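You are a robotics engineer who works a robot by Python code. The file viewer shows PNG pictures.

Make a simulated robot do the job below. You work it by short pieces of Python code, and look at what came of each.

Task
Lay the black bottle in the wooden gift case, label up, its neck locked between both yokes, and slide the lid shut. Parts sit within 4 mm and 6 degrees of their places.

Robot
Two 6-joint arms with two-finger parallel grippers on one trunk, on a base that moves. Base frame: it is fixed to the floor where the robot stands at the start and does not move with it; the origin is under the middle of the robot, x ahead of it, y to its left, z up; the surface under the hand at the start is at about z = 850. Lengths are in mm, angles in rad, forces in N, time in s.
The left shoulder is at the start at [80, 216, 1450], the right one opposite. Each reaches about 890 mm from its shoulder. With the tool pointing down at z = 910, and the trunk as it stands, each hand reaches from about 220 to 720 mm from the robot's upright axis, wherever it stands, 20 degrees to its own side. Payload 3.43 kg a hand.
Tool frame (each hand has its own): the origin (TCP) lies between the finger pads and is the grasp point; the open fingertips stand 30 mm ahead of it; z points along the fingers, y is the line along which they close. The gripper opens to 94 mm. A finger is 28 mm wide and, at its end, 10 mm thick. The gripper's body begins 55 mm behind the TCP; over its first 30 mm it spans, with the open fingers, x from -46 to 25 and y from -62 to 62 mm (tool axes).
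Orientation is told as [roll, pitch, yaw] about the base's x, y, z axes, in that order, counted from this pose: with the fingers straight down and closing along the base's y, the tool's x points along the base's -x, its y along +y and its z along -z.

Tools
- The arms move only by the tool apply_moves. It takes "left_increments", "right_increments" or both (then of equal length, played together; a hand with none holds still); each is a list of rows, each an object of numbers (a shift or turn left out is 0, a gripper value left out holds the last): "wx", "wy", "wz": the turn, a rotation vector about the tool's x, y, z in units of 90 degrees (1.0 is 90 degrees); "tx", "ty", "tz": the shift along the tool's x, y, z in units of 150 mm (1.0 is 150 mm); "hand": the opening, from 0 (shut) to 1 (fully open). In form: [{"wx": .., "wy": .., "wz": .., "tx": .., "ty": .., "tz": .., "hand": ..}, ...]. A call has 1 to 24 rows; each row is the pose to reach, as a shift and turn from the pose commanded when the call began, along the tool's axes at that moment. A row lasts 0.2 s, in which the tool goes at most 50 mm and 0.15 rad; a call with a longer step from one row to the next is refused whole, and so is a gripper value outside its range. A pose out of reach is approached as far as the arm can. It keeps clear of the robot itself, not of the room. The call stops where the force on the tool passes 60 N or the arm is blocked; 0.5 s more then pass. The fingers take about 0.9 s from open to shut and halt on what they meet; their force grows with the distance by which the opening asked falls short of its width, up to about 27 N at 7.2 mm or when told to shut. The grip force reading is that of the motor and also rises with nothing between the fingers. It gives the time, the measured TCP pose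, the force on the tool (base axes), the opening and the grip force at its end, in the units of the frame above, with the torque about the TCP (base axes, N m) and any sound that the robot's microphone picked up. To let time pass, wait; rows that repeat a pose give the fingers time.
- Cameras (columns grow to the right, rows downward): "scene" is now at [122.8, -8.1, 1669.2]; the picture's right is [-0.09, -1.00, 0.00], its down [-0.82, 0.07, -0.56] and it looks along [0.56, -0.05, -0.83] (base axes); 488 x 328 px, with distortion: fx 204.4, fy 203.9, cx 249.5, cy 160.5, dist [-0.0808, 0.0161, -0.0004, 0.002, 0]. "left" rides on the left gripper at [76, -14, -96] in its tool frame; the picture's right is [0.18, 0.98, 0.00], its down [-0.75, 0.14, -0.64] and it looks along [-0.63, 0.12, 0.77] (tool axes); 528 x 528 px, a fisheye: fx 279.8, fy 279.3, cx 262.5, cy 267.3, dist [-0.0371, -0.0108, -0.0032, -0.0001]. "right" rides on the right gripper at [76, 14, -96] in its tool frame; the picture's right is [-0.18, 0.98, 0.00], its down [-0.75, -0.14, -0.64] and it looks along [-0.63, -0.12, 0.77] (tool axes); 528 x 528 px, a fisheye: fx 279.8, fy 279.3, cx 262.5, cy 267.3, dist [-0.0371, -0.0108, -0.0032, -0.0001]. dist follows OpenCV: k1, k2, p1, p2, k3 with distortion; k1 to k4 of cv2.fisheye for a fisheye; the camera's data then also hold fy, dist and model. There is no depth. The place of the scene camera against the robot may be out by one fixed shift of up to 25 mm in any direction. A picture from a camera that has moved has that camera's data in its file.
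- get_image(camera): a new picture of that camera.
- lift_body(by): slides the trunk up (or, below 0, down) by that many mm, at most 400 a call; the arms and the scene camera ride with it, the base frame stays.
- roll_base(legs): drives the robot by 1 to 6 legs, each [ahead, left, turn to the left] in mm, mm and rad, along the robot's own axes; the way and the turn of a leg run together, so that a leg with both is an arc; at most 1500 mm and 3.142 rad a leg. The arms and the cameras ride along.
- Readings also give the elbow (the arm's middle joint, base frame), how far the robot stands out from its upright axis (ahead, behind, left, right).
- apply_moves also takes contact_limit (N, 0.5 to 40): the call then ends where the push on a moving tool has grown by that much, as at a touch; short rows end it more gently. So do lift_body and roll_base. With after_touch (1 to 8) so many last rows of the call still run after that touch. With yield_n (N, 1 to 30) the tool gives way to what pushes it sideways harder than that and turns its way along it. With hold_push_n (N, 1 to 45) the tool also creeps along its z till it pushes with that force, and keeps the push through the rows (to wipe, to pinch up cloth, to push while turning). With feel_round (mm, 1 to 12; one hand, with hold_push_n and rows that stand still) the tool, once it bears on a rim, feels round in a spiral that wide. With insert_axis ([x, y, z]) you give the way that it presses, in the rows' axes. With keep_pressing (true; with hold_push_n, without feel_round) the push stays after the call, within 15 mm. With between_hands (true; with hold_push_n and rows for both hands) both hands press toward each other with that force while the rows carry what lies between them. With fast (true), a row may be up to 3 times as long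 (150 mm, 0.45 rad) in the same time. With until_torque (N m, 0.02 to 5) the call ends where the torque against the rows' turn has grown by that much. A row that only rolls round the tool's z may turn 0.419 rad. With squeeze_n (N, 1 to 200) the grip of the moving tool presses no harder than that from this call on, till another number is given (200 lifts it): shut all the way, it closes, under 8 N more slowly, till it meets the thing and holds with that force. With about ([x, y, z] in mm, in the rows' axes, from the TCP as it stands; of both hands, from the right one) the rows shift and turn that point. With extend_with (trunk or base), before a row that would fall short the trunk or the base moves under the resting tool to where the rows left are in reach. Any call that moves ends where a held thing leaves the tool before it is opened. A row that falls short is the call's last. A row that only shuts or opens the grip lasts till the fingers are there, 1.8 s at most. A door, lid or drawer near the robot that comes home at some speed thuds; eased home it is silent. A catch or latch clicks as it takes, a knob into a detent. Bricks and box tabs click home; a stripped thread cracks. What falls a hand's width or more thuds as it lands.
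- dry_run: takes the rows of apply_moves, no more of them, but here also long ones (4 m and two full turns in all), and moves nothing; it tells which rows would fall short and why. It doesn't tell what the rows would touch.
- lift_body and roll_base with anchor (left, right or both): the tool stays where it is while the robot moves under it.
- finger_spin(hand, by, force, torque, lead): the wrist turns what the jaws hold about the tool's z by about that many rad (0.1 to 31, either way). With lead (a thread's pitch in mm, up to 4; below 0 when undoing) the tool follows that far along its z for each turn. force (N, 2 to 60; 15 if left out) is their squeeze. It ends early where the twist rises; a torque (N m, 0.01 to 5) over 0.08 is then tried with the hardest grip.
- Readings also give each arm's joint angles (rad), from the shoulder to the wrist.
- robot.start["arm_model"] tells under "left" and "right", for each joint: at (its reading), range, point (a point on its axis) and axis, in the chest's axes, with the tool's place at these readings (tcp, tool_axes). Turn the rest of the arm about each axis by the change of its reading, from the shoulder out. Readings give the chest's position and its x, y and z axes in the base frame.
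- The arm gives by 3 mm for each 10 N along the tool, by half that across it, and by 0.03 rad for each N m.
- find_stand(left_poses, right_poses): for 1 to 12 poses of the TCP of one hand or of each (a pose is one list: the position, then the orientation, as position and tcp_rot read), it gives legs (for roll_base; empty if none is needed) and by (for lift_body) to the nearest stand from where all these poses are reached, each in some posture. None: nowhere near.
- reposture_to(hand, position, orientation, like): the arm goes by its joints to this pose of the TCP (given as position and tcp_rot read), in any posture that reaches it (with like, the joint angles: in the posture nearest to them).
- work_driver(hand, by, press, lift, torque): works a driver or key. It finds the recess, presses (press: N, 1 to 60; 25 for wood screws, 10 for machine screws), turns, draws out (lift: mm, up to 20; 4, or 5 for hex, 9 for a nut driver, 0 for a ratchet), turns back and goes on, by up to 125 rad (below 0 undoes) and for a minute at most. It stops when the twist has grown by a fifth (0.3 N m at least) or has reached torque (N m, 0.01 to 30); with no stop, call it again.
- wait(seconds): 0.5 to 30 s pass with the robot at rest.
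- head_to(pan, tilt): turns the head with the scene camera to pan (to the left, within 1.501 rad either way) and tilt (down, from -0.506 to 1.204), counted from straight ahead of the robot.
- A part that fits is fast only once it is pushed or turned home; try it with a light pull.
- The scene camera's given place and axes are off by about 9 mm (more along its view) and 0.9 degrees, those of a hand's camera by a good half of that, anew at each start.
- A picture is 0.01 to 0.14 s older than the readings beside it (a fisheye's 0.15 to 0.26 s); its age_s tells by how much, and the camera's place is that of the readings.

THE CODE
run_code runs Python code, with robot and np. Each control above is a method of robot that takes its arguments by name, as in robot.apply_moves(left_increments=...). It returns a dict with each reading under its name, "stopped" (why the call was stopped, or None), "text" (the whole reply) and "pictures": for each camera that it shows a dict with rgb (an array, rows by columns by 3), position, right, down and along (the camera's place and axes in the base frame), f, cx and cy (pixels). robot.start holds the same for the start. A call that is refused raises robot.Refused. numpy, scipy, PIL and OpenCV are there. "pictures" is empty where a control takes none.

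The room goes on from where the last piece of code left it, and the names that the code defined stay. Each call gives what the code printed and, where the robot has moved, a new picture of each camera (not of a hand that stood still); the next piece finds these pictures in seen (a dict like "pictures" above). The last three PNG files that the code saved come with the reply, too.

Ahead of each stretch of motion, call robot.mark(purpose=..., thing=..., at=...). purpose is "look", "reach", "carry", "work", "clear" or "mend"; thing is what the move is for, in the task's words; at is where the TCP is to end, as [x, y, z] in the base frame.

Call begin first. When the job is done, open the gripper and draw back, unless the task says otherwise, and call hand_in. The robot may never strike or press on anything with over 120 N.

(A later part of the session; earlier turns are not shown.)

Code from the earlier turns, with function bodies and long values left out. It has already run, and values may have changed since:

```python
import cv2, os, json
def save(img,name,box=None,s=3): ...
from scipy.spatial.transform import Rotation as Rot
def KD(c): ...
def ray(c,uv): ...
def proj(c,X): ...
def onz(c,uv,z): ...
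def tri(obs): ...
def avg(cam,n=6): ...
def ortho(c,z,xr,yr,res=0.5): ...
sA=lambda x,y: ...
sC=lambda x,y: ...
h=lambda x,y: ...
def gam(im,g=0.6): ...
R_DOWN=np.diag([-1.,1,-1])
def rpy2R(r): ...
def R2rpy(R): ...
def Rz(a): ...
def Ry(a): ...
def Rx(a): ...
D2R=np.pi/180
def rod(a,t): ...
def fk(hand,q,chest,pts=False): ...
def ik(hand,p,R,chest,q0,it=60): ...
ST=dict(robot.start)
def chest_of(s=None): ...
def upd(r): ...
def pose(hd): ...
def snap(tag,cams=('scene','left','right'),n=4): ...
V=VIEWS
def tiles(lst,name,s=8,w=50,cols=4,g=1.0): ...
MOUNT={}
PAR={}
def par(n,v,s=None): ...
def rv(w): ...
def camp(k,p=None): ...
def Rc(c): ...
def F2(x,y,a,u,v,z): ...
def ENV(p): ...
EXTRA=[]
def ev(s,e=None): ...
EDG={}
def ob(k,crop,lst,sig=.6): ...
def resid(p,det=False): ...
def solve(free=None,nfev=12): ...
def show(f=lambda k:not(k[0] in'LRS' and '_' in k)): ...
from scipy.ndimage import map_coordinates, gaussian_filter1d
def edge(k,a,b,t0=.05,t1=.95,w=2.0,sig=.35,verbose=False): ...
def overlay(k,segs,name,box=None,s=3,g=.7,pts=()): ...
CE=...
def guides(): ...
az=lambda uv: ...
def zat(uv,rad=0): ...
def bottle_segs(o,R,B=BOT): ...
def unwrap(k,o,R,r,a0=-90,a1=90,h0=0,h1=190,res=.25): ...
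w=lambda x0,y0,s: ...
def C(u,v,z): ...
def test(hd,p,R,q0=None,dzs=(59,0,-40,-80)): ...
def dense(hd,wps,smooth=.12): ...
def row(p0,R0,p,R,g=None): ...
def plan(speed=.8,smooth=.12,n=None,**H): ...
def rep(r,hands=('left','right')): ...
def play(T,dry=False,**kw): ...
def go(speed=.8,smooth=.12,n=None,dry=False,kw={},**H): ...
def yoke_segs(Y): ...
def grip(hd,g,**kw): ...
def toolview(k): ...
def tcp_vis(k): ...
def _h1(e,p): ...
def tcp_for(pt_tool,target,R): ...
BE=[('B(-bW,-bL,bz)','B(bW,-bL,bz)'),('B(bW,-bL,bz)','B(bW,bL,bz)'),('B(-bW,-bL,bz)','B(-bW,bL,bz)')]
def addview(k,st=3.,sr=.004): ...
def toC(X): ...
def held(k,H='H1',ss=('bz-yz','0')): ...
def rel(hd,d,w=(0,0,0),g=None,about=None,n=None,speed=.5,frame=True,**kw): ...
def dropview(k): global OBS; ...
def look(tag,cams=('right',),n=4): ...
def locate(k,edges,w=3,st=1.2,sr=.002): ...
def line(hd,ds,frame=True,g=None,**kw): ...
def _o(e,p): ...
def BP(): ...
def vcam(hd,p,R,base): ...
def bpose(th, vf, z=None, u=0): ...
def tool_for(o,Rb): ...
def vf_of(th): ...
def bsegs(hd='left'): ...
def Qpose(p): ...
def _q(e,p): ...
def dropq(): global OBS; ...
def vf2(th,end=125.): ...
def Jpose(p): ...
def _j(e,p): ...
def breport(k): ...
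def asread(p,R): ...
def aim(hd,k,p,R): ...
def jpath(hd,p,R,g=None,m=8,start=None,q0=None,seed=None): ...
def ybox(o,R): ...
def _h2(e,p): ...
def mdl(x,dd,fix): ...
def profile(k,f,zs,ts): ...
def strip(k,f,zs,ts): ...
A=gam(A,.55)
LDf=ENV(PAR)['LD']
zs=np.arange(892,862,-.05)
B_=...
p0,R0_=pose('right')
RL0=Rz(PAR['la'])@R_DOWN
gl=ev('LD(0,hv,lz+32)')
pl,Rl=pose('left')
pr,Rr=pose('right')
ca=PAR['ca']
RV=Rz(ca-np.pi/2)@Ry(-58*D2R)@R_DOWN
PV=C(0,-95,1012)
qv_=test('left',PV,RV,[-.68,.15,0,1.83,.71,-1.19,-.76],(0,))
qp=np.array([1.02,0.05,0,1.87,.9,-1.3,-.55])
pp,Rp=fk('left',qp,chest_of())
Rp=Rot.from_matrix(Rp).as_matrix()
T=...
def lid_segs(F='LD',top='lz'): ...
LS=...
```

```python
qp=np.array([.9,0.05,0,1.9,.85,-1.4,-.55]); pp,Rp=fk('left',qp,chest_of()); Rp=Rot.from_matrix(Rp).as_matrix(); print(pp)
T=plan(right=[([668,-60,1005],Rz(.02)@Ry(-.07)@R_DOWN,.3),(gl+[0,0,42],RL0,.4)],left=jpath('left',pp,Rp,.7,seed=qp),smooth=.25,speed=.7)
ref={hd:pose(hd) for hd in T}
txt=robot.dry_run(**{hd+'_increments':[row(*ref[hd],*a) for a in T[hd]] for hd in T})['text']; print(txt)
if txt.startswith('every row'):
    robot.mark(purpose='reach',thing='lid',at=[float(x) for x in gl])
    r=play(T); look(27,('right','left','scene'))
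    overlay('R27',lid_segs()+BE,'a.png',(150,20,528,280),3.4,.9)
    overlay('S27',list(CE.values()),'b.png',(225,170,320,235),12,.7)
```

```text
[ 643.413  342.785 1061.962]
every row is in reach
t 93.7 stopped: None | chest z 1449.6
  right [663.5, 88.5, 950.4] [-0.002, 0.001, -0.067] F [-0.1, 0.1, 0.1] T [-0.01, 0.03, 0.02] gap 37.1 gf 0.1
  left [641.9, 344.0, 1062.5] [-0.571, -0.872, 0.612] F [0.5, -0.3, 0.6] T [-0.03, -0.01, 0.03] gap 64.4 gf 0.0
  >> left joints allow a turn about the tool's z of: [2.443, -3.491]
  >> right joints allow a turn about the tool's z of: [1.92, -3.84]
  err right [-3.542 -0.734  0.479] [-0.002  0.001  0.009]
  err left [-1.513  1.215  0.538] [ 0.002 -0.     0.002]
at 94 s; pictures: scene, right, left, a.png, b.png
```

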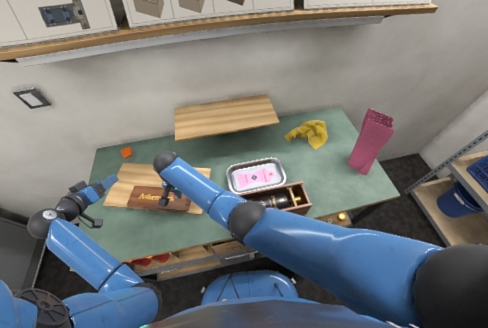

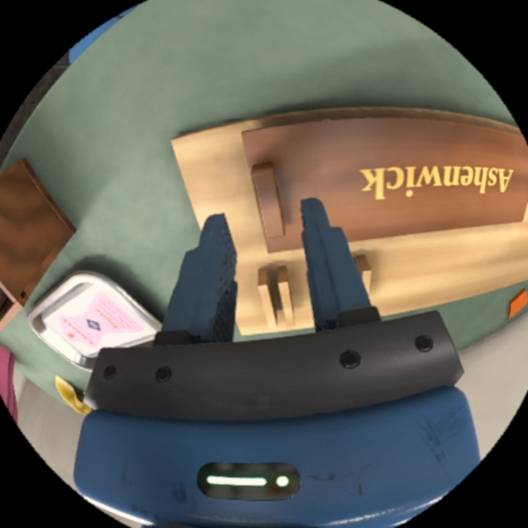

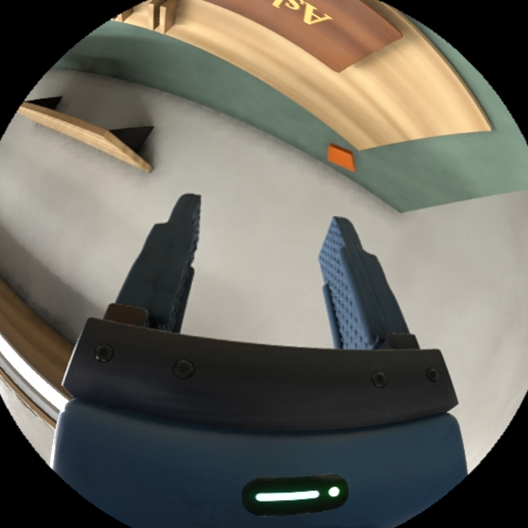

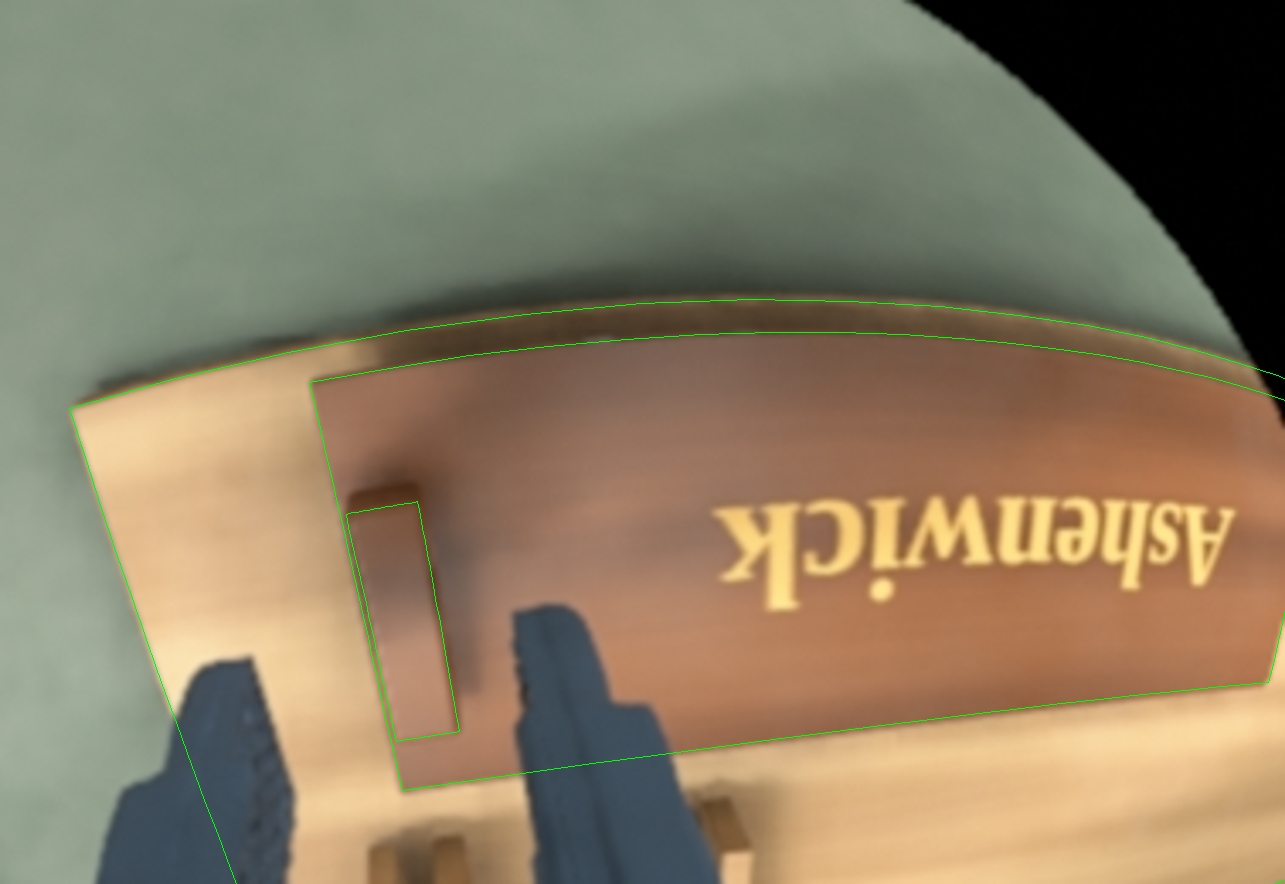

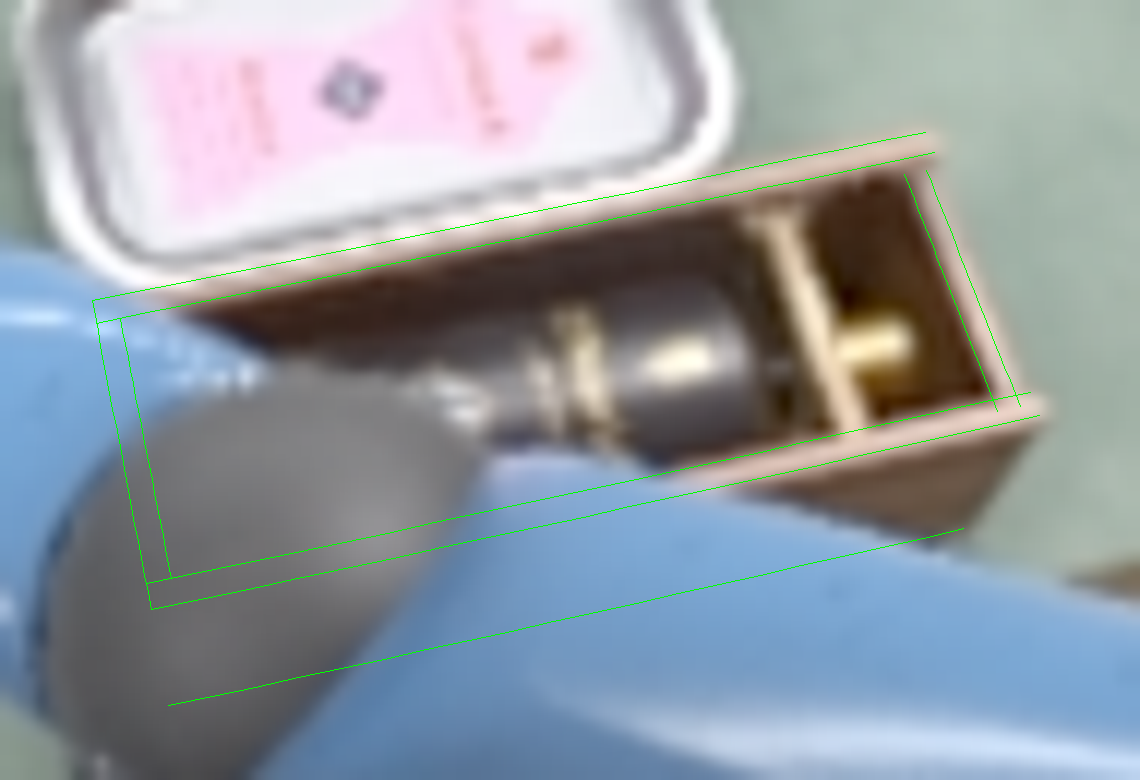

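```python
from scipy.optimize import minimize
def shift(k1,k2,box):
    a=V[k1]['rgb'].mean(2); b=V[k2]['rgb'].mean(2); Y,X=np.mgrid[box[1]:box[3],box[0]:box[2]]; A=a[Y,X]; A=A-A.mean()
    def f(s):
        B=map_coordinates(b,[Y+s[1],X+s[0]],order=3); B=B-B.mean(); return -(A*B).sum()/np.sqrt((A*A).sum()*(B*B).sum())
    r=minimize(f,[0.1,0.1],method='Powell'); return r.x,r.fun
for n,b in dict(emblem=(277,196,287,204),text=(268,194,277,207),case=(300,178,314,207),tray=(245,170,275,184),cap=(297,194,304,204)).items(): print(n,shift('S18','S27',b))
c=camp('S27'); print('mm/px',np.linalg.norm(onz(c,(282,200),937)-onz(c,(283,200),937)))
for a,b in(('L24','L25'),('L25','L26')): print(shift(a,b,(418,140,462,188)))
```

```text
emblem (array([-0.485,  0.107]), np.float64(-0.9967235539254268))
text (array([-0.42 ,  0.169]), np.float64(-0.9728382850403964))
case (array([ 0.036, -0.001]), np.float64(-0.9948043285456818))
tray (array([ 0.068, -0.022]), np.float64(-0.9940932342081493))
cap (array([-0.213,  0.002]), np.float64(-0.9917257533729437))
mm/px 3.7956651031825803
(array([ 0.021, -0.059]), np.float64(-0.9816329269100595))
(array([-0.204,  0.682]), np.float64(-0.9920316354596705))
at 94 s; pictures: none, as the robot has not moved
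```

```python
LSg=lid_segs()
locate('R27',[(LSg[0],.02,.7),(LSg[1],.02,.08),(LSg[1],.25,.97),(LSg[2],.03,.25),(LSg[2],.88,.98),(BE[0],.02,.3),(BE[2],.02,.1)],w=2,st=1.5,sr=.002)
print(tcp_vis('R27')[0])
r=go(right=[(*aim('right','R27',gl+[0,0,.5],RL0),.27)],speed=.45)
if not r['stopped'] and np.linalg.norm(ST['right_force'])<3:
    r=grip('right',0)
snap(28,('right',))
overlay('R28',lid_segs()+BE,'a.png',(150,80,528,320),3.4,.9)
```

```text
cost 270.031281208816 n 9704
cost 269.8933745175772 n 9703
R27_t0=0.1(0.3)  R27_r0=-0.0022(0.0017)  R27_t1=0.3(0.4)  R27_r1=0.0012(0.0018)  R27_t2=-0.5(0.4)  R27_r2=0.0025(0.0011)
[[-0.1, 0.13], [0.17, 0.09], [0.23, 0.12], [-0.24, 0.09], [-0.01, 0.1]]
[664.35   88.304 949.814]
t 95.4 stopped: None | chest z 1449.8
  right [668.1, 89.3, 908.2] [0.006, -0.001, -0.081] F [-0.8, 0.1, -0.8] T [-0.01, -0.02, -0.02] gap 25.0 gf 0.2
  >> right joints allow a turn about the tool's z of: [1.92, -4.014]
  err right [ 1.609 -0.034 -0.817] [ 0.003  0.001 -0.004]
t 96.1 stopped: None | chest z 1449.8
  right [668.2, 89.5, 908.3] [0.006, -0.001, -0.081] F [-0.2, -0.2, 2.2] T [0.03, 0.0, -0.02] gap 13.1 gf 26.8
  >> left_mean force: [-0.08, 0.14, 0.06]
  >> right_mean force: [-0.04, -0.23, 0.94]
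  >> right joints allow a turn about the tool's z of: [1.92, -4.014]
at 96 s; pictures: scene, right, a.png
```

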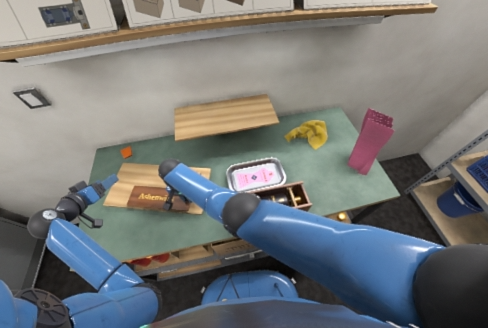

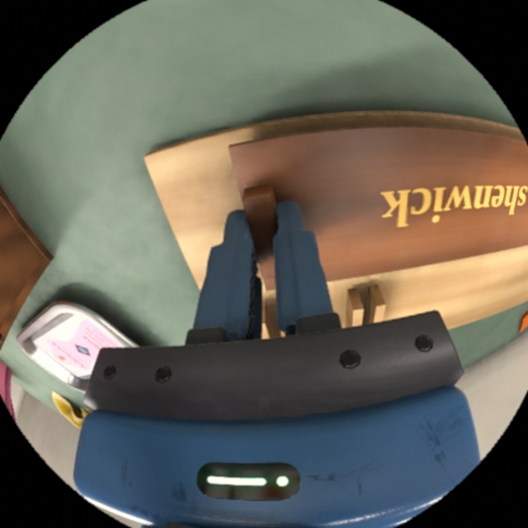

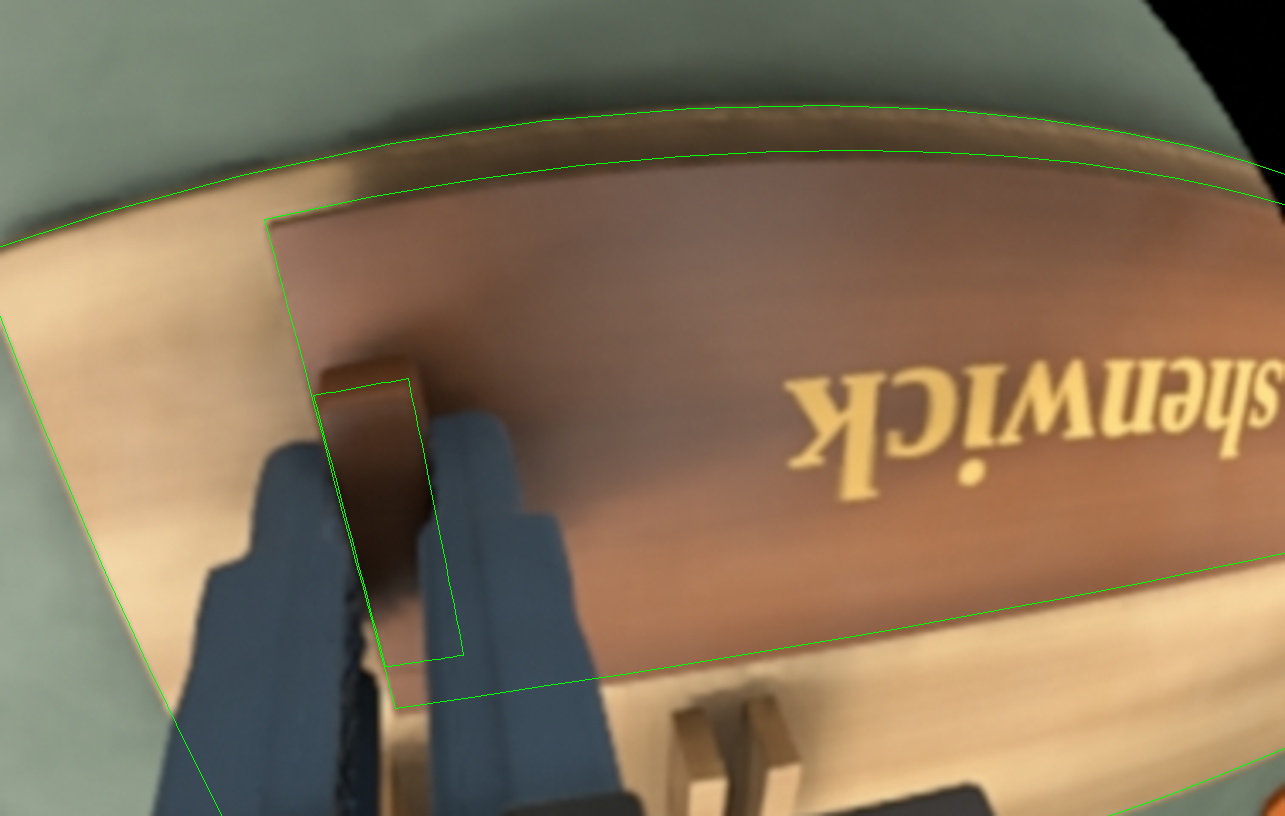

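```python
addview('R28',1.5,.002); PAR['R28_t0']=-1
locate('R28',[(LSg[0],.02,.6),(LSg[1],.25,.8),(LSg[2],.03,.25),(BE[0],.02,.3),(BE[2],.02,.1)],w=2,st=1.5,sr=.002)
p,R=tcp_vis('R28'); o=R.T@(ev('LD(0,hv,lz)')-p); w_=Rot.from_matrix(R_DOWN.T@R.T@Rz(PAR['la'])).as_rotvec(); print(p,o,w_)
for n,v in zip(('h3x','h3y','h3z'),o): par(n,v,.5)
for n,v,s in zip(('h3a','h3b','h3c'),w_,(.05,.004,.01)): par(n,v,s)
def H3pose(p): return np.array([p['h3x'],p['h3y'],p['h3z']]),R_DOWN@rv([p['h3a'],p['h3b'],p['h3c']])
def _h3(e,p):
    o,R=H3pose(p); e['H3']=lambda u,v,z:o+R@[u,v-p['hv'],z]
EXTRA.append(_h3)
robot.mark(purpose='carry',thing='lid',at=[float(x) for x in C(0,-405,979)])
p0,R0_=pose('right')
r=go(right=[(p0+[0,0,60],R0_)],speed=.4)
look(29,('right','left')); print(ST['right_mean force'],ST['right_torque'])
L3=lid_segs('H3','0')
overlay(toolview('R29'),L3,'a.png',(150,80,528,320),3.4,.9)
for b in((385,185,440,230),(470,180,520,220)): print(shift('R28','R29',b))
p,R=pose('right')
overlay('L29',[(p+R@ev(a),p+R@ev(b)) for a,b in L3]+BE,'b.png',(100,0,500,200),3,.9)
```

```text
cost 272.7686236720545 n 10025
cost 272.91840667303296 n 10029
R28_t0=-1.3(0.2)  R28_r0=-0.0026(0.0014)  R28_t1=0.7(0.3)  R28_r1=0.0008(0.0018)  R28_t2=-0.5(0.4)  R28_r2=0.0021(0.0011)
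[[0.07, 0.16], [0.12, 0.1], [0.15, 0.24], [-0.2, 0.08], [-0.13, 0.14]]
[667.026  89.703 907.435] [-0.016 -0.494 31.514] [-0.001  0.001  0.001]
t 97.5 stopped: None | chest z 1449.8
  right [666.7, 90.6, 967.7] [0.002, 0.0, -0.081] F [0.2, 0.1, -0.1] T [-0.11, 0.04, -0.01] gap 13.1 gf 27.4
  >> right joints allow a turn about the tool's z of: [1.92, -4.014]
  err right [-1.5  1.1 -0.6] [-0.004  0.001 -0.   ]
[-0.13, -0.17, -0.83] [-0.1, 0.03, -0.03]
(array([-0.002, -0.01 ]), np.float64(-0.9986043038401149))
(array([-0.038,  0.001]), np.float64(-0.9971658808026357))
at 98 s; pictures: scene, right, a.png, b.png
```

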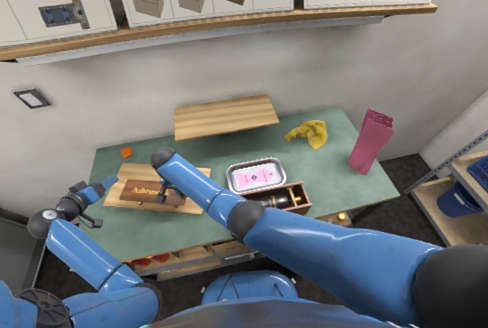

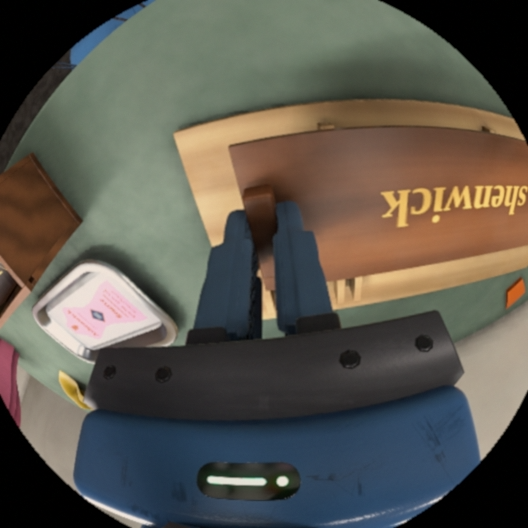

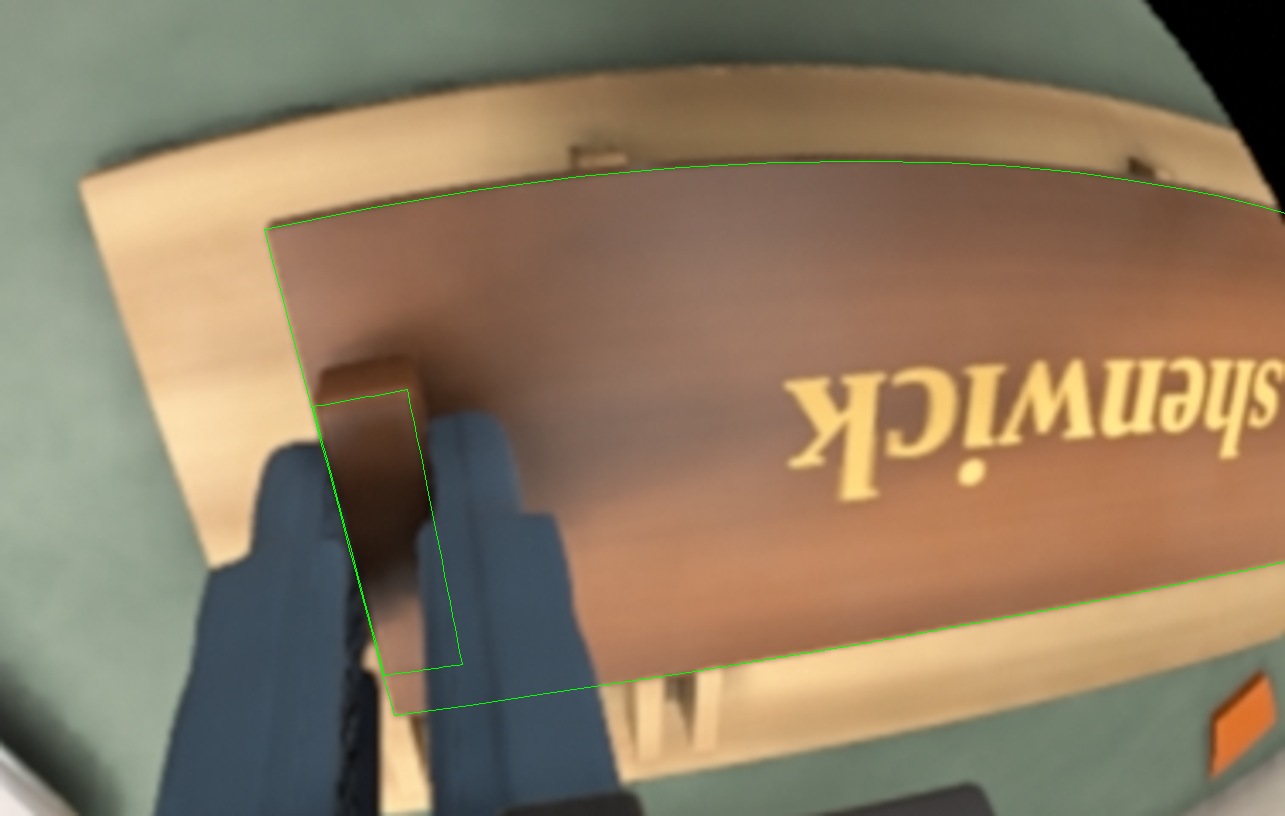

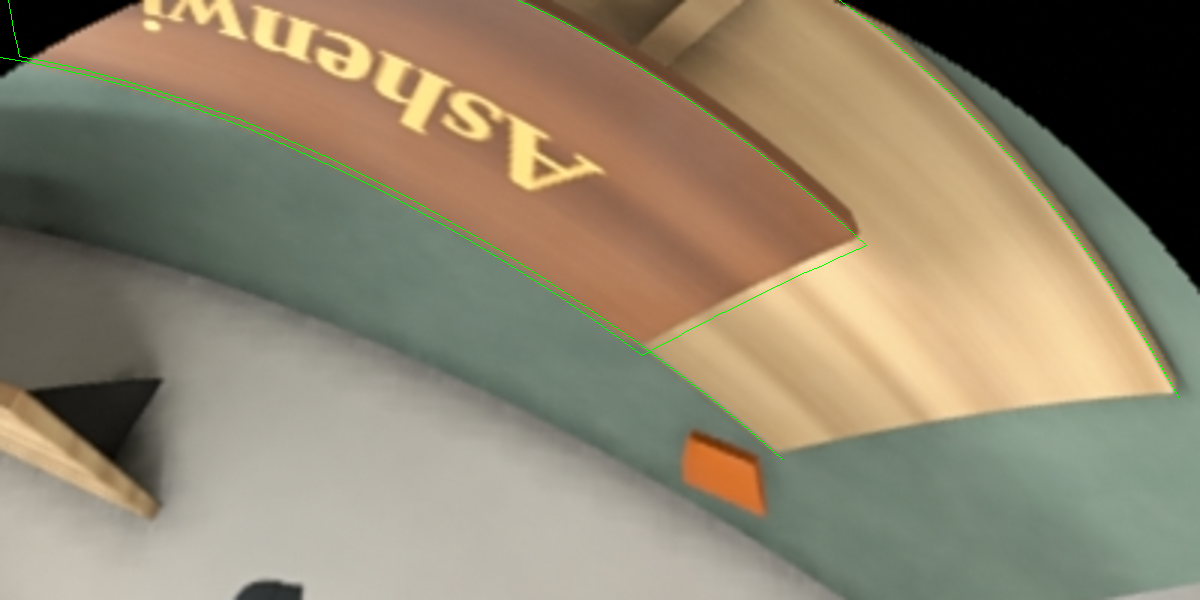

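```python
for uv in((125,126),(107,88),(80,82),(40,120)): print(toC(onz(camp('R13'),uv,850)))
print(toC(tri([(camp('R11'),np.array((60.,378))),(camp('S11'),np.array((386.,110)))])[0]),toC(tri([(camp('R13'),np.array((55.,393))),(camp('S13'),np.array((393.,127)))])[0]))
ca=PAR['ca']; LT=5.0; ZL=946.7
def lid_tool(u,vfront,ztop,w=(0,0,0)):
    o,Rh=H3pose(PAR); R=Rz(PAR['ca'])@rv(w)@Rh.T; return C(u,vfront,ztop)-R@ev('H3(0,lL,0)'),R
pre3=lid_tool(0,-PAR['cL']-9,ZL); print(pre3[0],toC(pre3[0]))
TR=plan(right=[([672,-20,1012],Rz(.0)@Ry(-.05)@R_DOWN),(C(22,-130,1014),Rz(.13)@Ry(-.12)@R_DOWN),(C(5,-400,1010),Rz(ca)@Ry(-.02)@R_DOWN),(C(0,-416,992),pre3[1]),pre3],smooth=.05,speed=.72)
q=ST['right_joint angles']
for a in TR['right']:
    q,e1,e2=ik('right',a[0],a[1],chest_of(),q)
    cs=np.array([toC(a[0]+a[1]@ev(f'H3({s}lW,{t}lL,-5)')) for s in'-+' for t in'-+'])
    print(toC(a[0]),'v',cs[:,1].min().round(),cs[:,1].max().round(),'zmin',cs[:,2].min().round(1),round(q[5],3),round(e1,1))
PV=C(8,-95,1012)
T=plan(left=jpath('left',PV+[0,0,25],RV,None,seed=qv_)+[(PV,RV)],n=len(TR['right']),smooth=.1); T.update(TR)
for a,b in zip(T['left'],T['right']): print(toC(a[0]),'cam',toC(a[0]+a[1]@MOUNT['left'][0]),toC(b[0])[1].round())
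ref={hd:pose(hd) for hd in T}
print(len(T['left']),robot.dry_run(**{hd+'_increments':[row(*ref[hd],*a) for a in T[hd][-24:]] for hd in T})['text'])
```

```text
[ 130.954 -420.978  850.   ]
[  69.872 -450.561  850.   ]
[  61.056 -478.692  850.   ]
[ 115.272 -523.127  850.   ]
[ 217.696 -443.464 1114.766] [ 119.557 -502.933 1105.697]
[ 719.813 -642.758  978.214] [  -0.051 -406.923  978.214]
[ 99.922 308.957 972.376] v 287.0 571.0 zmin 935.6 -1.637 0.0
[ 95.865 284.608 982.329] v 264.0 547.0 zmin 945.1 -1.719 0.0
[ 90.794 254.173 994.769] v 234.0 517.0 zmin 956.9 -1.802 0.0
[  85.7    223.675 1006.882] v 204.0 487.0 zmin 968.3 -1.872 0.0
[  80.128  191.869 1012.036] v 173.0 455.0 zmin 973.0 -1.916 0.0
[  74.221  159.146 1012.309] v 141.0 422.0 zmin 973.0 -1.942 0.0
[  68.308  126.407 1012.501] v 109.0 390.0 zmin 973.0 -1.961 0.0
[  62.395   93.668 1012.692] v 77.0 357.0 zmin 972.9 -1.975 0.0
[  56.482   60.93  1012.884] v 44.0 324.0 zmin 972.8 -1.984 0.0
[  50.57    28.191 1013.075] v 12.0 291.0 zmin 972.7 -1.988 0.0
[  44.657   -4.548 1013.266] v -20.0 259.0 zmin 972.6 -1.99 0.0
[  38.744  -37.287 1013.458] v -52.0 226.0 zmin 972.5 -1.988 0.0
[  32.832  -70.026 1013.649] v -84.0 193.0 zmin 972.4 -1.985 0.0
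[  26.924 -102.765 1013.84 ] v -116.0 160.0 zmin 972.2 -1.981 0.0
[  21.938 -135.616 1013.866] v -149.0 127.0 zmin 972.0 -1.98 0.0
[  19.558 -168.78  1013.425] v -181.0 93.0 zmin 971.9 -1.987 0.0
[  17.468 -201.98  1012.934] v -214.0 60.0 zmin 971.9 -1.993 0.0
[  15.378 -235.179 1012.442] v -247.0 26.0 zmin 971.9 -1.996 0.0
[  13.287 -268.379 1011.95 ] v -280.0 -7.0 zmin 971.9 -1.995 0.0
[  11.197 -301.579 1011.458] v -312.0 -41.0 zmin 972.0 -1.989 0.0
[   9.107 -334.778 1010.966] v -345.0 -74.0 zmin 972.1 -1.977 0.0
[   7.014 -367.973 1010.464] v -378.0 -108.0 zmin 972.2 -1.959 0.0
[   4.189 -399.15  1006.083] v -408.0 -139.0 zmin 968.6 -1.927 0.0
[   0.656 -410.198  988.951] v -419.0 -150.0 zmin 952.3 -1.877 0.0
[  -0.051 -406.923  978.214] v -416.0 -147.0 zmin 941.7 -1.851 0.0
[ 138.194  561.172 1061.667] cam [  15.052  555.978 1060.01 ] 309.0
[ 150.368  537.888 1060.6  ] cam [  27.141  539.756 1058.273] 285.0
[ 164.947  508.519 1059.274] cam [  42.186  519.191 1056.196] 254.0
[ 177.18   478.182 1057.974] cam [  55.505  497.528 1054.159] 224.0
[ 187.21   446.959 1056.698] cam [  67.222  474.816 1052.165] 192.0
[ 195.578  415.296 1055.44 ] cam [  77.861  451.481 1050.237] 159.0
[ 201.131  383.037 1054.211] cam [  86.238  427.294 1048.331] 126.0
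[ 204.847  350.441 1053.001] cam [  93.313  402.511 1046.483] 94.0
[ 206.585  317.759 1051.811] cam [  98.919  377.348 1044.69 ] 61.0
[ 205.489  285.014 1050.65 ] cam [ 102.16   351.774 1042.914] 28.0
[ 202.866  252.313 1049.504] cam [ 104.332  325.905 1041.207] -5.0
[ 198.003  219.959 1048.381] cam [ 104.679  299.997 1039.54 ] -37.0
[ 190.529  188.034 1047.285] cam [ 102.795  274.106 1037.895] -70.0
[ 181.738  156.435 1046.202] cam [  99.963  248.134 1036.321] -103.0
[ 170.619  125.664 1045.144] cam [  95.119  222.545 1034.776] -136.0
[ 157.202   95.73  1044.11 ] cam [  88.26   197.332 1033.257] -169.0
[ 142.636   66.347 1043.089] cam [  80.525  172.218 1031.811] -202.0
[ 125.846   38.263 1042.093] cam [  70.779  147.918 1030.386] -235.0
[ 107.065   11.357 1041.12 ] cam [  59.229  124.309 1028.989] -268.0
[  87.315  -14.825 1040.159] cam [  46.883  100.946 1027.665] -302.0
[  65.604  -39.305 1039.221] cam [  32.69    78.783 1026.356] -335.0
[  42.364  -62.167 1038.093] cam [  17.004   57.731 1024.866] -368.0
[  21.362  -82.246 1033.482] cam [   2.805   38.865 1020.01 ] -399.0
[  11.063  -92.076 1021.031] cam [  -4.137   29.492 1007.473] -410.0
[   8.  -95. 1012.] cam [ -6.2    26.686 998.421] -407.0
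25 every row is in reach
at 98 s; pictures: scene
```

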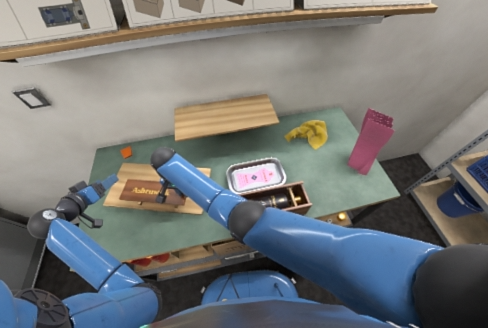

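```python
def onv(c,uv,v):
    p=toC(c['position']); d=Rz(-PAR['ca'])@ray(c,uv); return p+d*(v-p[1])/d[1]
im=V['L21']['rgb']; m=(im[...,0]>1.35*im[...,1])&(im[...,2]>1.08*im[...,1]); m[:120]=0; m[185:]=0; m[:,:240]=0; m[:,365:]=0
us=[onv(camp('L21'),(float(x),float(np.where(m[:,x])[0].min())),-470) for x in(252,260,268,322,335,345,353) if m[:,x].any()]
print(np.array(us))
ok=min(u[0] for u in us if u[2]>1000)>60
e3=(C(0,-415,1004),pre3[1])
TR=plan(right=[([672,-20,1012],Rz(.0)@Ry(-.05)@R_DOWN),(C(22,-130,1013),Rz(.13)@Ry(-.12)@R_DOWN),(C(5,-385,1009),Rz(ca)@Ry(-.03)@R_DOWN),e3],smooth=.08,speed=.72)
T=plan(left=jpath('left',PV+[0,0,25],RV,None,seed=qv_),n=len(TR['right']),smooth=.1); T.update(TR)
txt=robot.dry_run(**{hd+'_increments':[row(*ref[hd],*a) for a in T[hd]] for hd in T})['text']; print(len(T['left']),txt,ok)
if ok and txt.startswith('every row'):
    r=play(T)
    if not r['stopped']: r=go(right=[pre3],left=[(PV,RV)],n=4)
    look(30,('right','left','scene'))
    p,R=pose('right'); LW=[(p+R@ev(a),p+R@ev(b),(255,0,0)) for a,b in L3[:4]]
    CN=[('C(-cW,-cL,cz)','C(-cW,0,cz)'),('C(-cwi,-cL,cz)','C(-cwi,0,cz)'),('C(cW,-cL,cz)','C(cW,0,cz)'),('C(cwi,-cL,cz)','C(cwi,0,cz)'),CE['ro'],CE['ri']]
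    overlay('L30',CN+LW+guides(),'a.png',(150,60,390,240),5.5,.8)
```

```text
[[ 134.139 -470.    1105.553]
 [ 130.869 -470.    1086.516]
 [ 135.156 -470.    1066.045]
 [  77.736 -470.     943.269]
 [  66.401 -470.     912.182]
 [  61.704 -470.     886.613]
 [  58.122 -470.     865.629]]
24 every row is in reach True
t 103.3 stopped: None | chest z 1449.7
  left [660.3, -337.7, 1038.1] [0.002, -1.013, -1.365] F [0.2, -0.1, -0.1] T [0.0, -0.04, 0.01] gap 64.4 gf 0.0
  right [722.5, -651.9, 1004.8] [0.001, -0.001, 0.207] F [-0.3, -0.6, -2.0] T [-0.08, -0.03, -0.03] gap 13.1 gf 27.1
  >> left joints allow a turn about the tool's z of: [2.094, -3.84]
  >> right joints allow a turn about the tool's z of: [3.665, -2.094]
  err left [-1.986 -1.62   1.1  ] [-0.    -0.001 -0.004]
  err right [ 0.943 -1.255  0.8  ] [ 0.     0.    -0.003]
t 104.6 stopped: None | chest z 1449.7
  right [719.1, -642.1, 977.1] [0.001, -0.003, 0.207] F [0.1, 0.1, -1.2] T [-0.1, 0.0, 0.0] gap 13.1 gf 26.7
  left [662.0, -334.4, 1012.3] [0.002, -1.014, -1.363] F [0.9, 0.7, 0.2] T [-0.02, 0.01, 0.01] gap 64.4 gf 0.1
  >> left joints allow a turn about the tool's z of: [1.92, -3.84]
  >> right joints allow a turn about the tool's z of: [3.665, -2.094]
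  err right [-0.713  0.658 -1.114] [ 0.    -0.002 -0.003]
  err left [-0.286  1.68   0.3  ] [-0.001 -0.001 -0.002]
at 105 s; pictures: scene, right, left, a.png
```

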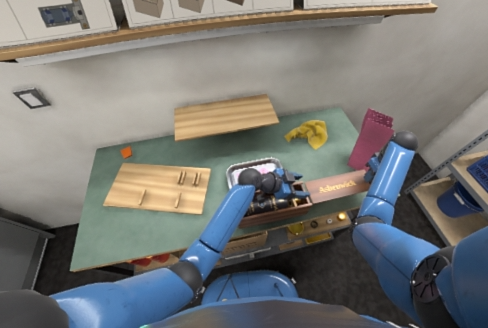

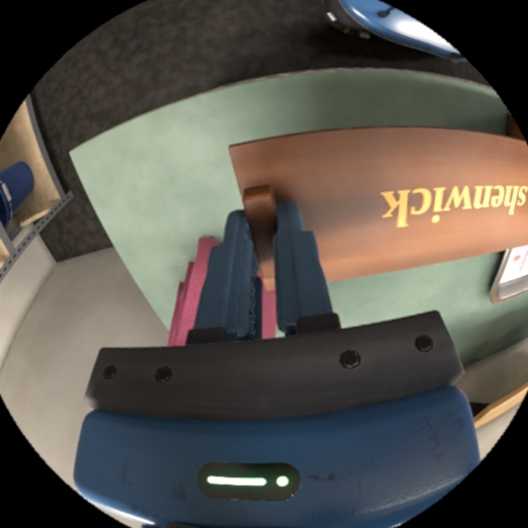

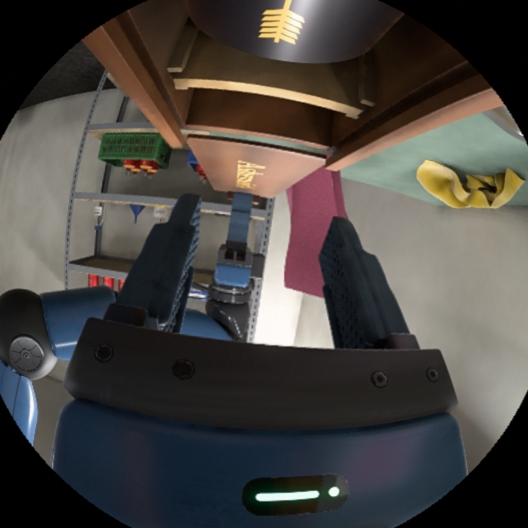

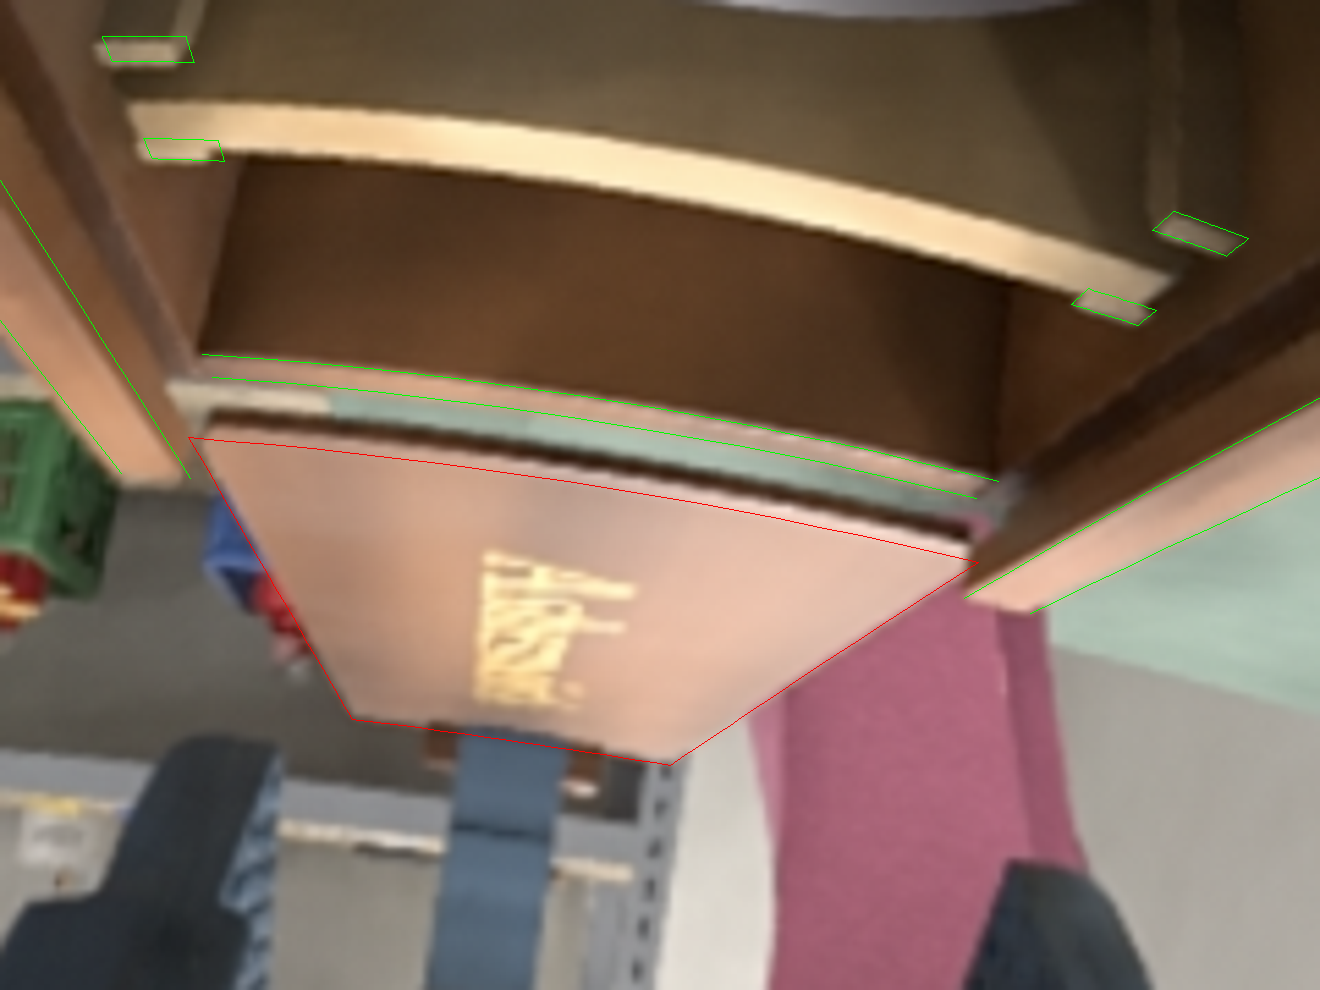

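```python
addview('L30',2,.003)
ob('L30',(150,60,5.5),[('C(-cwi+gd/2,gv+gg+gw/2,gz)',139,53),('C(-cwi+gd/2,gv-gg-gw/2,gz)',176,154),('C(cwi-gd/2,gv+gg+gw/2,gz)',1200,235),('C(cwi-gd/2,gv-gg-gw/2,gz)',1114,308),('C(-cW,-cL,cz)',118,484),('C(-cwi,-cL,cz)',186,487),('C(cwi,-cL,cz)',963,599),('C(cW,-cL,cz)',1028,615)],.8)
locate('L30',[('no',.02,.2),('ni',.02,.2),('fo',.02,.25),('fi',.02,.25),('ri',.05,.95),('ro',.05,.95)],w=2,st=2,sr=.003)
p,R=pose('right'); o=toC(p+R@ev('H3(0,hv,0)')); w_=Rot.from_matrix(Rz(-PAR['ca'])@R@H3pose(PAR)[1]).as_rotvec(); print(o,w_)
for n,v in zip(('mu','mv','mz'),o): par(n,v,1.2)
for n,v in zip(('ma','mb','mc'),w_): par(n,v,.006)
par('mt',5,.6)
def _m(e,p):
    R=Rz(p['ca'])@rv([p['ma'],p['mb'],p['mc']]); o=F2(p['cx'],p['cy'],p['ca'],p['mu'],p['mv'],p['mz']); e['M']=lambda u,v,z:o+R@[u,v-p['hv'],z]
EXTRA.append(_m)
MS=[('M(-lW,-lL,0)','M(-lW,lL,0)'),('M(lW,-lL,0)','M(lW,lL,0)'),('M(-lW,-lL,0)','M(lW,-lL,0)'),('M(-lW,lL,-mt)','M(lW,lL,-mt)'),('M(-lW,lL,0)','M(lW,lL,0)')]
for it in range(2):
    edge('L30',*MS[0],.05,.92,verbose=True); edge('L30',*MS[1],.05,.92,verbose=True); edge('L30',*MS[3],.08,.92,w=2.2,verbose=True)
    solve(lambda n:n[0]=='m')
show(lambda n:n[0]=='m'); print([np.round(d,2) for k,ex,d in resid(PAR,True) if ex[0]=='M'])
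print([toC(ev(x)) for x in MS[3]],PAR['ez'])
overlay('L30',CN+[(*m_,(255,0,0)) for m_ in MS],'a.png',(170,110,345,205),7.5,.8)
tiles([('L30',172,118),('L30',305,138)],'b.png',s=17,w=40,cols=2,g=.7)
```

```text
cost 278.9147440684657 n 10368
cost 278.78933088297015 n 10384
L30_t0=0.3(0.4)  L30_r0=-0.0025(0.0020)  L30_t1=-0.5(0.3)  L30_r1=-0.0041(0.0020)  L30_t2=-0.9(0.3)  L30_r2=0.0010(0.0022)
[[-0.2, -0.31], [-0.12, -0.47], [-0.22, -0.37], [-0.49, -0.32], [-0.52, -1.46], [-0.28, -1.16], [-0.14, -0.24], [0.07, -0.34], [-0.1, 0.1], [-0.02, 0.09], [-0.08, 0.22], [-0.06, 0.23], [-0.28, 0.13], [0.05, 0.1]]
[  -0.425 -406.712  945.886] [ 0.    -0.002 -0.003]
L30 M(-lW,-lL,0) M(-lW,lL,0) 45 / 47 1.13 0.25
L30 M(lW,-lL,0) M(lW,lL,0) 47 / 53 0.4 0.16
L30 M(-lW,lL,-mt) M(lW,lL,-mt) 80 / 80 0.82 0.12
cost 279.1888126111016 n 10556
L30 M(-lW,-lL,0) M(-lW,lL,0) 46 / 46 0.1 0.12
L30 M(lW,-lL,0) M(lW,lL,0) 42 / 54 0.0 0.16
L30 M(-lW,lL,-mt) M(lW,lL,-mt) 80 / 80 0.05 0.12
cost 279.22507447971213 n 10552
mu=0.6(0.5)  mv=-407.5(1.1)  mz=945.4(0.5)  ma=0.0007(0.0027)  mb=-0.0024(0.0043)  mc=-0.0030(0.0027)  mt=4.4(0.4)
[array([0.08, 0.11]), array([-0.03,  0.14]), array([0.05, 0.12])]
[array([ -44.573, -147.106,  941.092]), array([  47.467, -147.387,  941.315])] 940.8355919892093
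at 105 s; pictures: a.png, b.png
```

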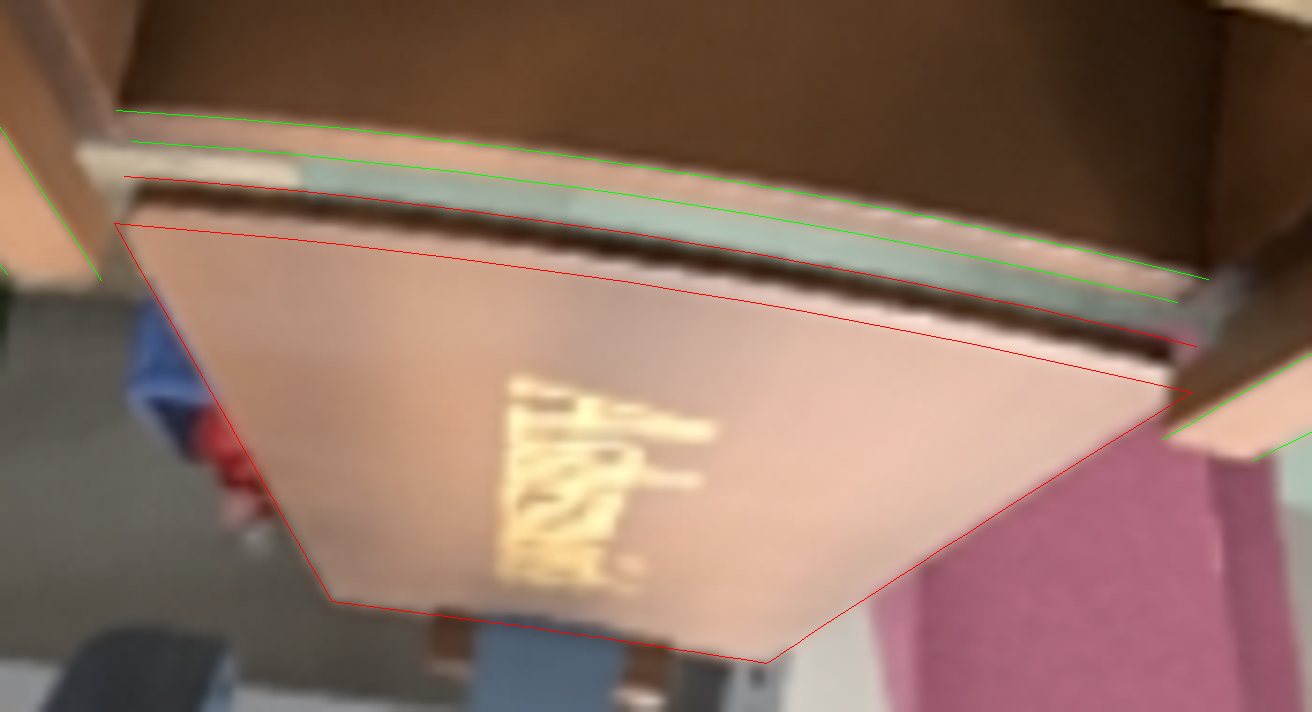

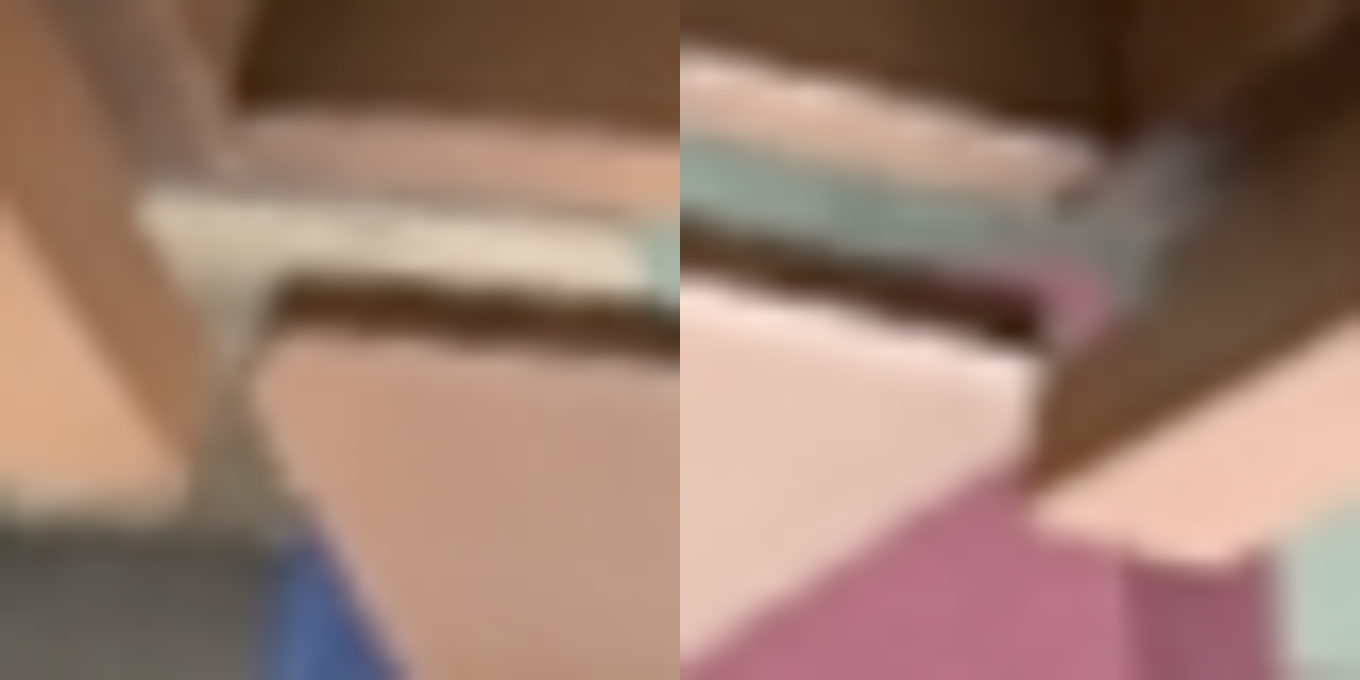

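```python
robot.mark(purpose='work',thing='lid',at=[float(x) for x in C(0,-129.5,978)])
def slide(ds,w=(0,0,0),**kw):
    p,R=pose('right'); F=Rz(PAR['ca']); R2=rv(F@np.array(w,float))@R
    return play({'right':[(p+F@np.array(d,float),R2,0) for d in ds]},**kw)
r=slide([[-.6,v,1.3] for v in(2,5,8,10,12,14,17,22,30,42)],w=(-.0005,.002,.003),contact_limit=3)
look(31,('right','left')); print(ST['right_mean force'],ST['right_torque'])
addview('L31',2,.003)
for i in range(3): PAR[f'L31_t{i}']=PAR[f'L30_t{i}']+V['L30']['position'][i]-V['L31']['position'][i]; PAR[f'L31_r{i}']=PAR[f'L30_r{i}']
for e in [e for e in EDG if e[1][0]=='M']: del EDG[e]
d=toC(pose('right')[0])-toC(V['R30']['tcp'][0]); print(d)
for n,x in zip(('mu','mv','mz'),(0,d[1],1.3)): par(n,PAR[n]+x,1.2)
for n in('ma','mb','mc'): par(n,0,.006)
overlay('L31',CN+[(*m_,(255,0,0)) for m_ in MS],'a.png',(130,50,400,220),5,.8)
```

```text
t 107.9 stopped: None | chest z 1449.7
  right [709.1, -600.5, 979.4] [-0.002, -0.004, 0.214] F [0.7, 0.1, 0.1] T [-0.09, 0.0, -0.07] gap 13.1 gf 27.2
  >> right joints allow a turn about the tool's z of: [3.665, -2.269]
  err right [-0.707  0.759  0.7  ] [-0.002 -0.003  0.004]
[0.48, 0.09, -0.59] [-0.1, -0.03, -0.12]
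[-1.035 42.87   1.8  ]
at 108 s; pictures: scene, right, a.png
```

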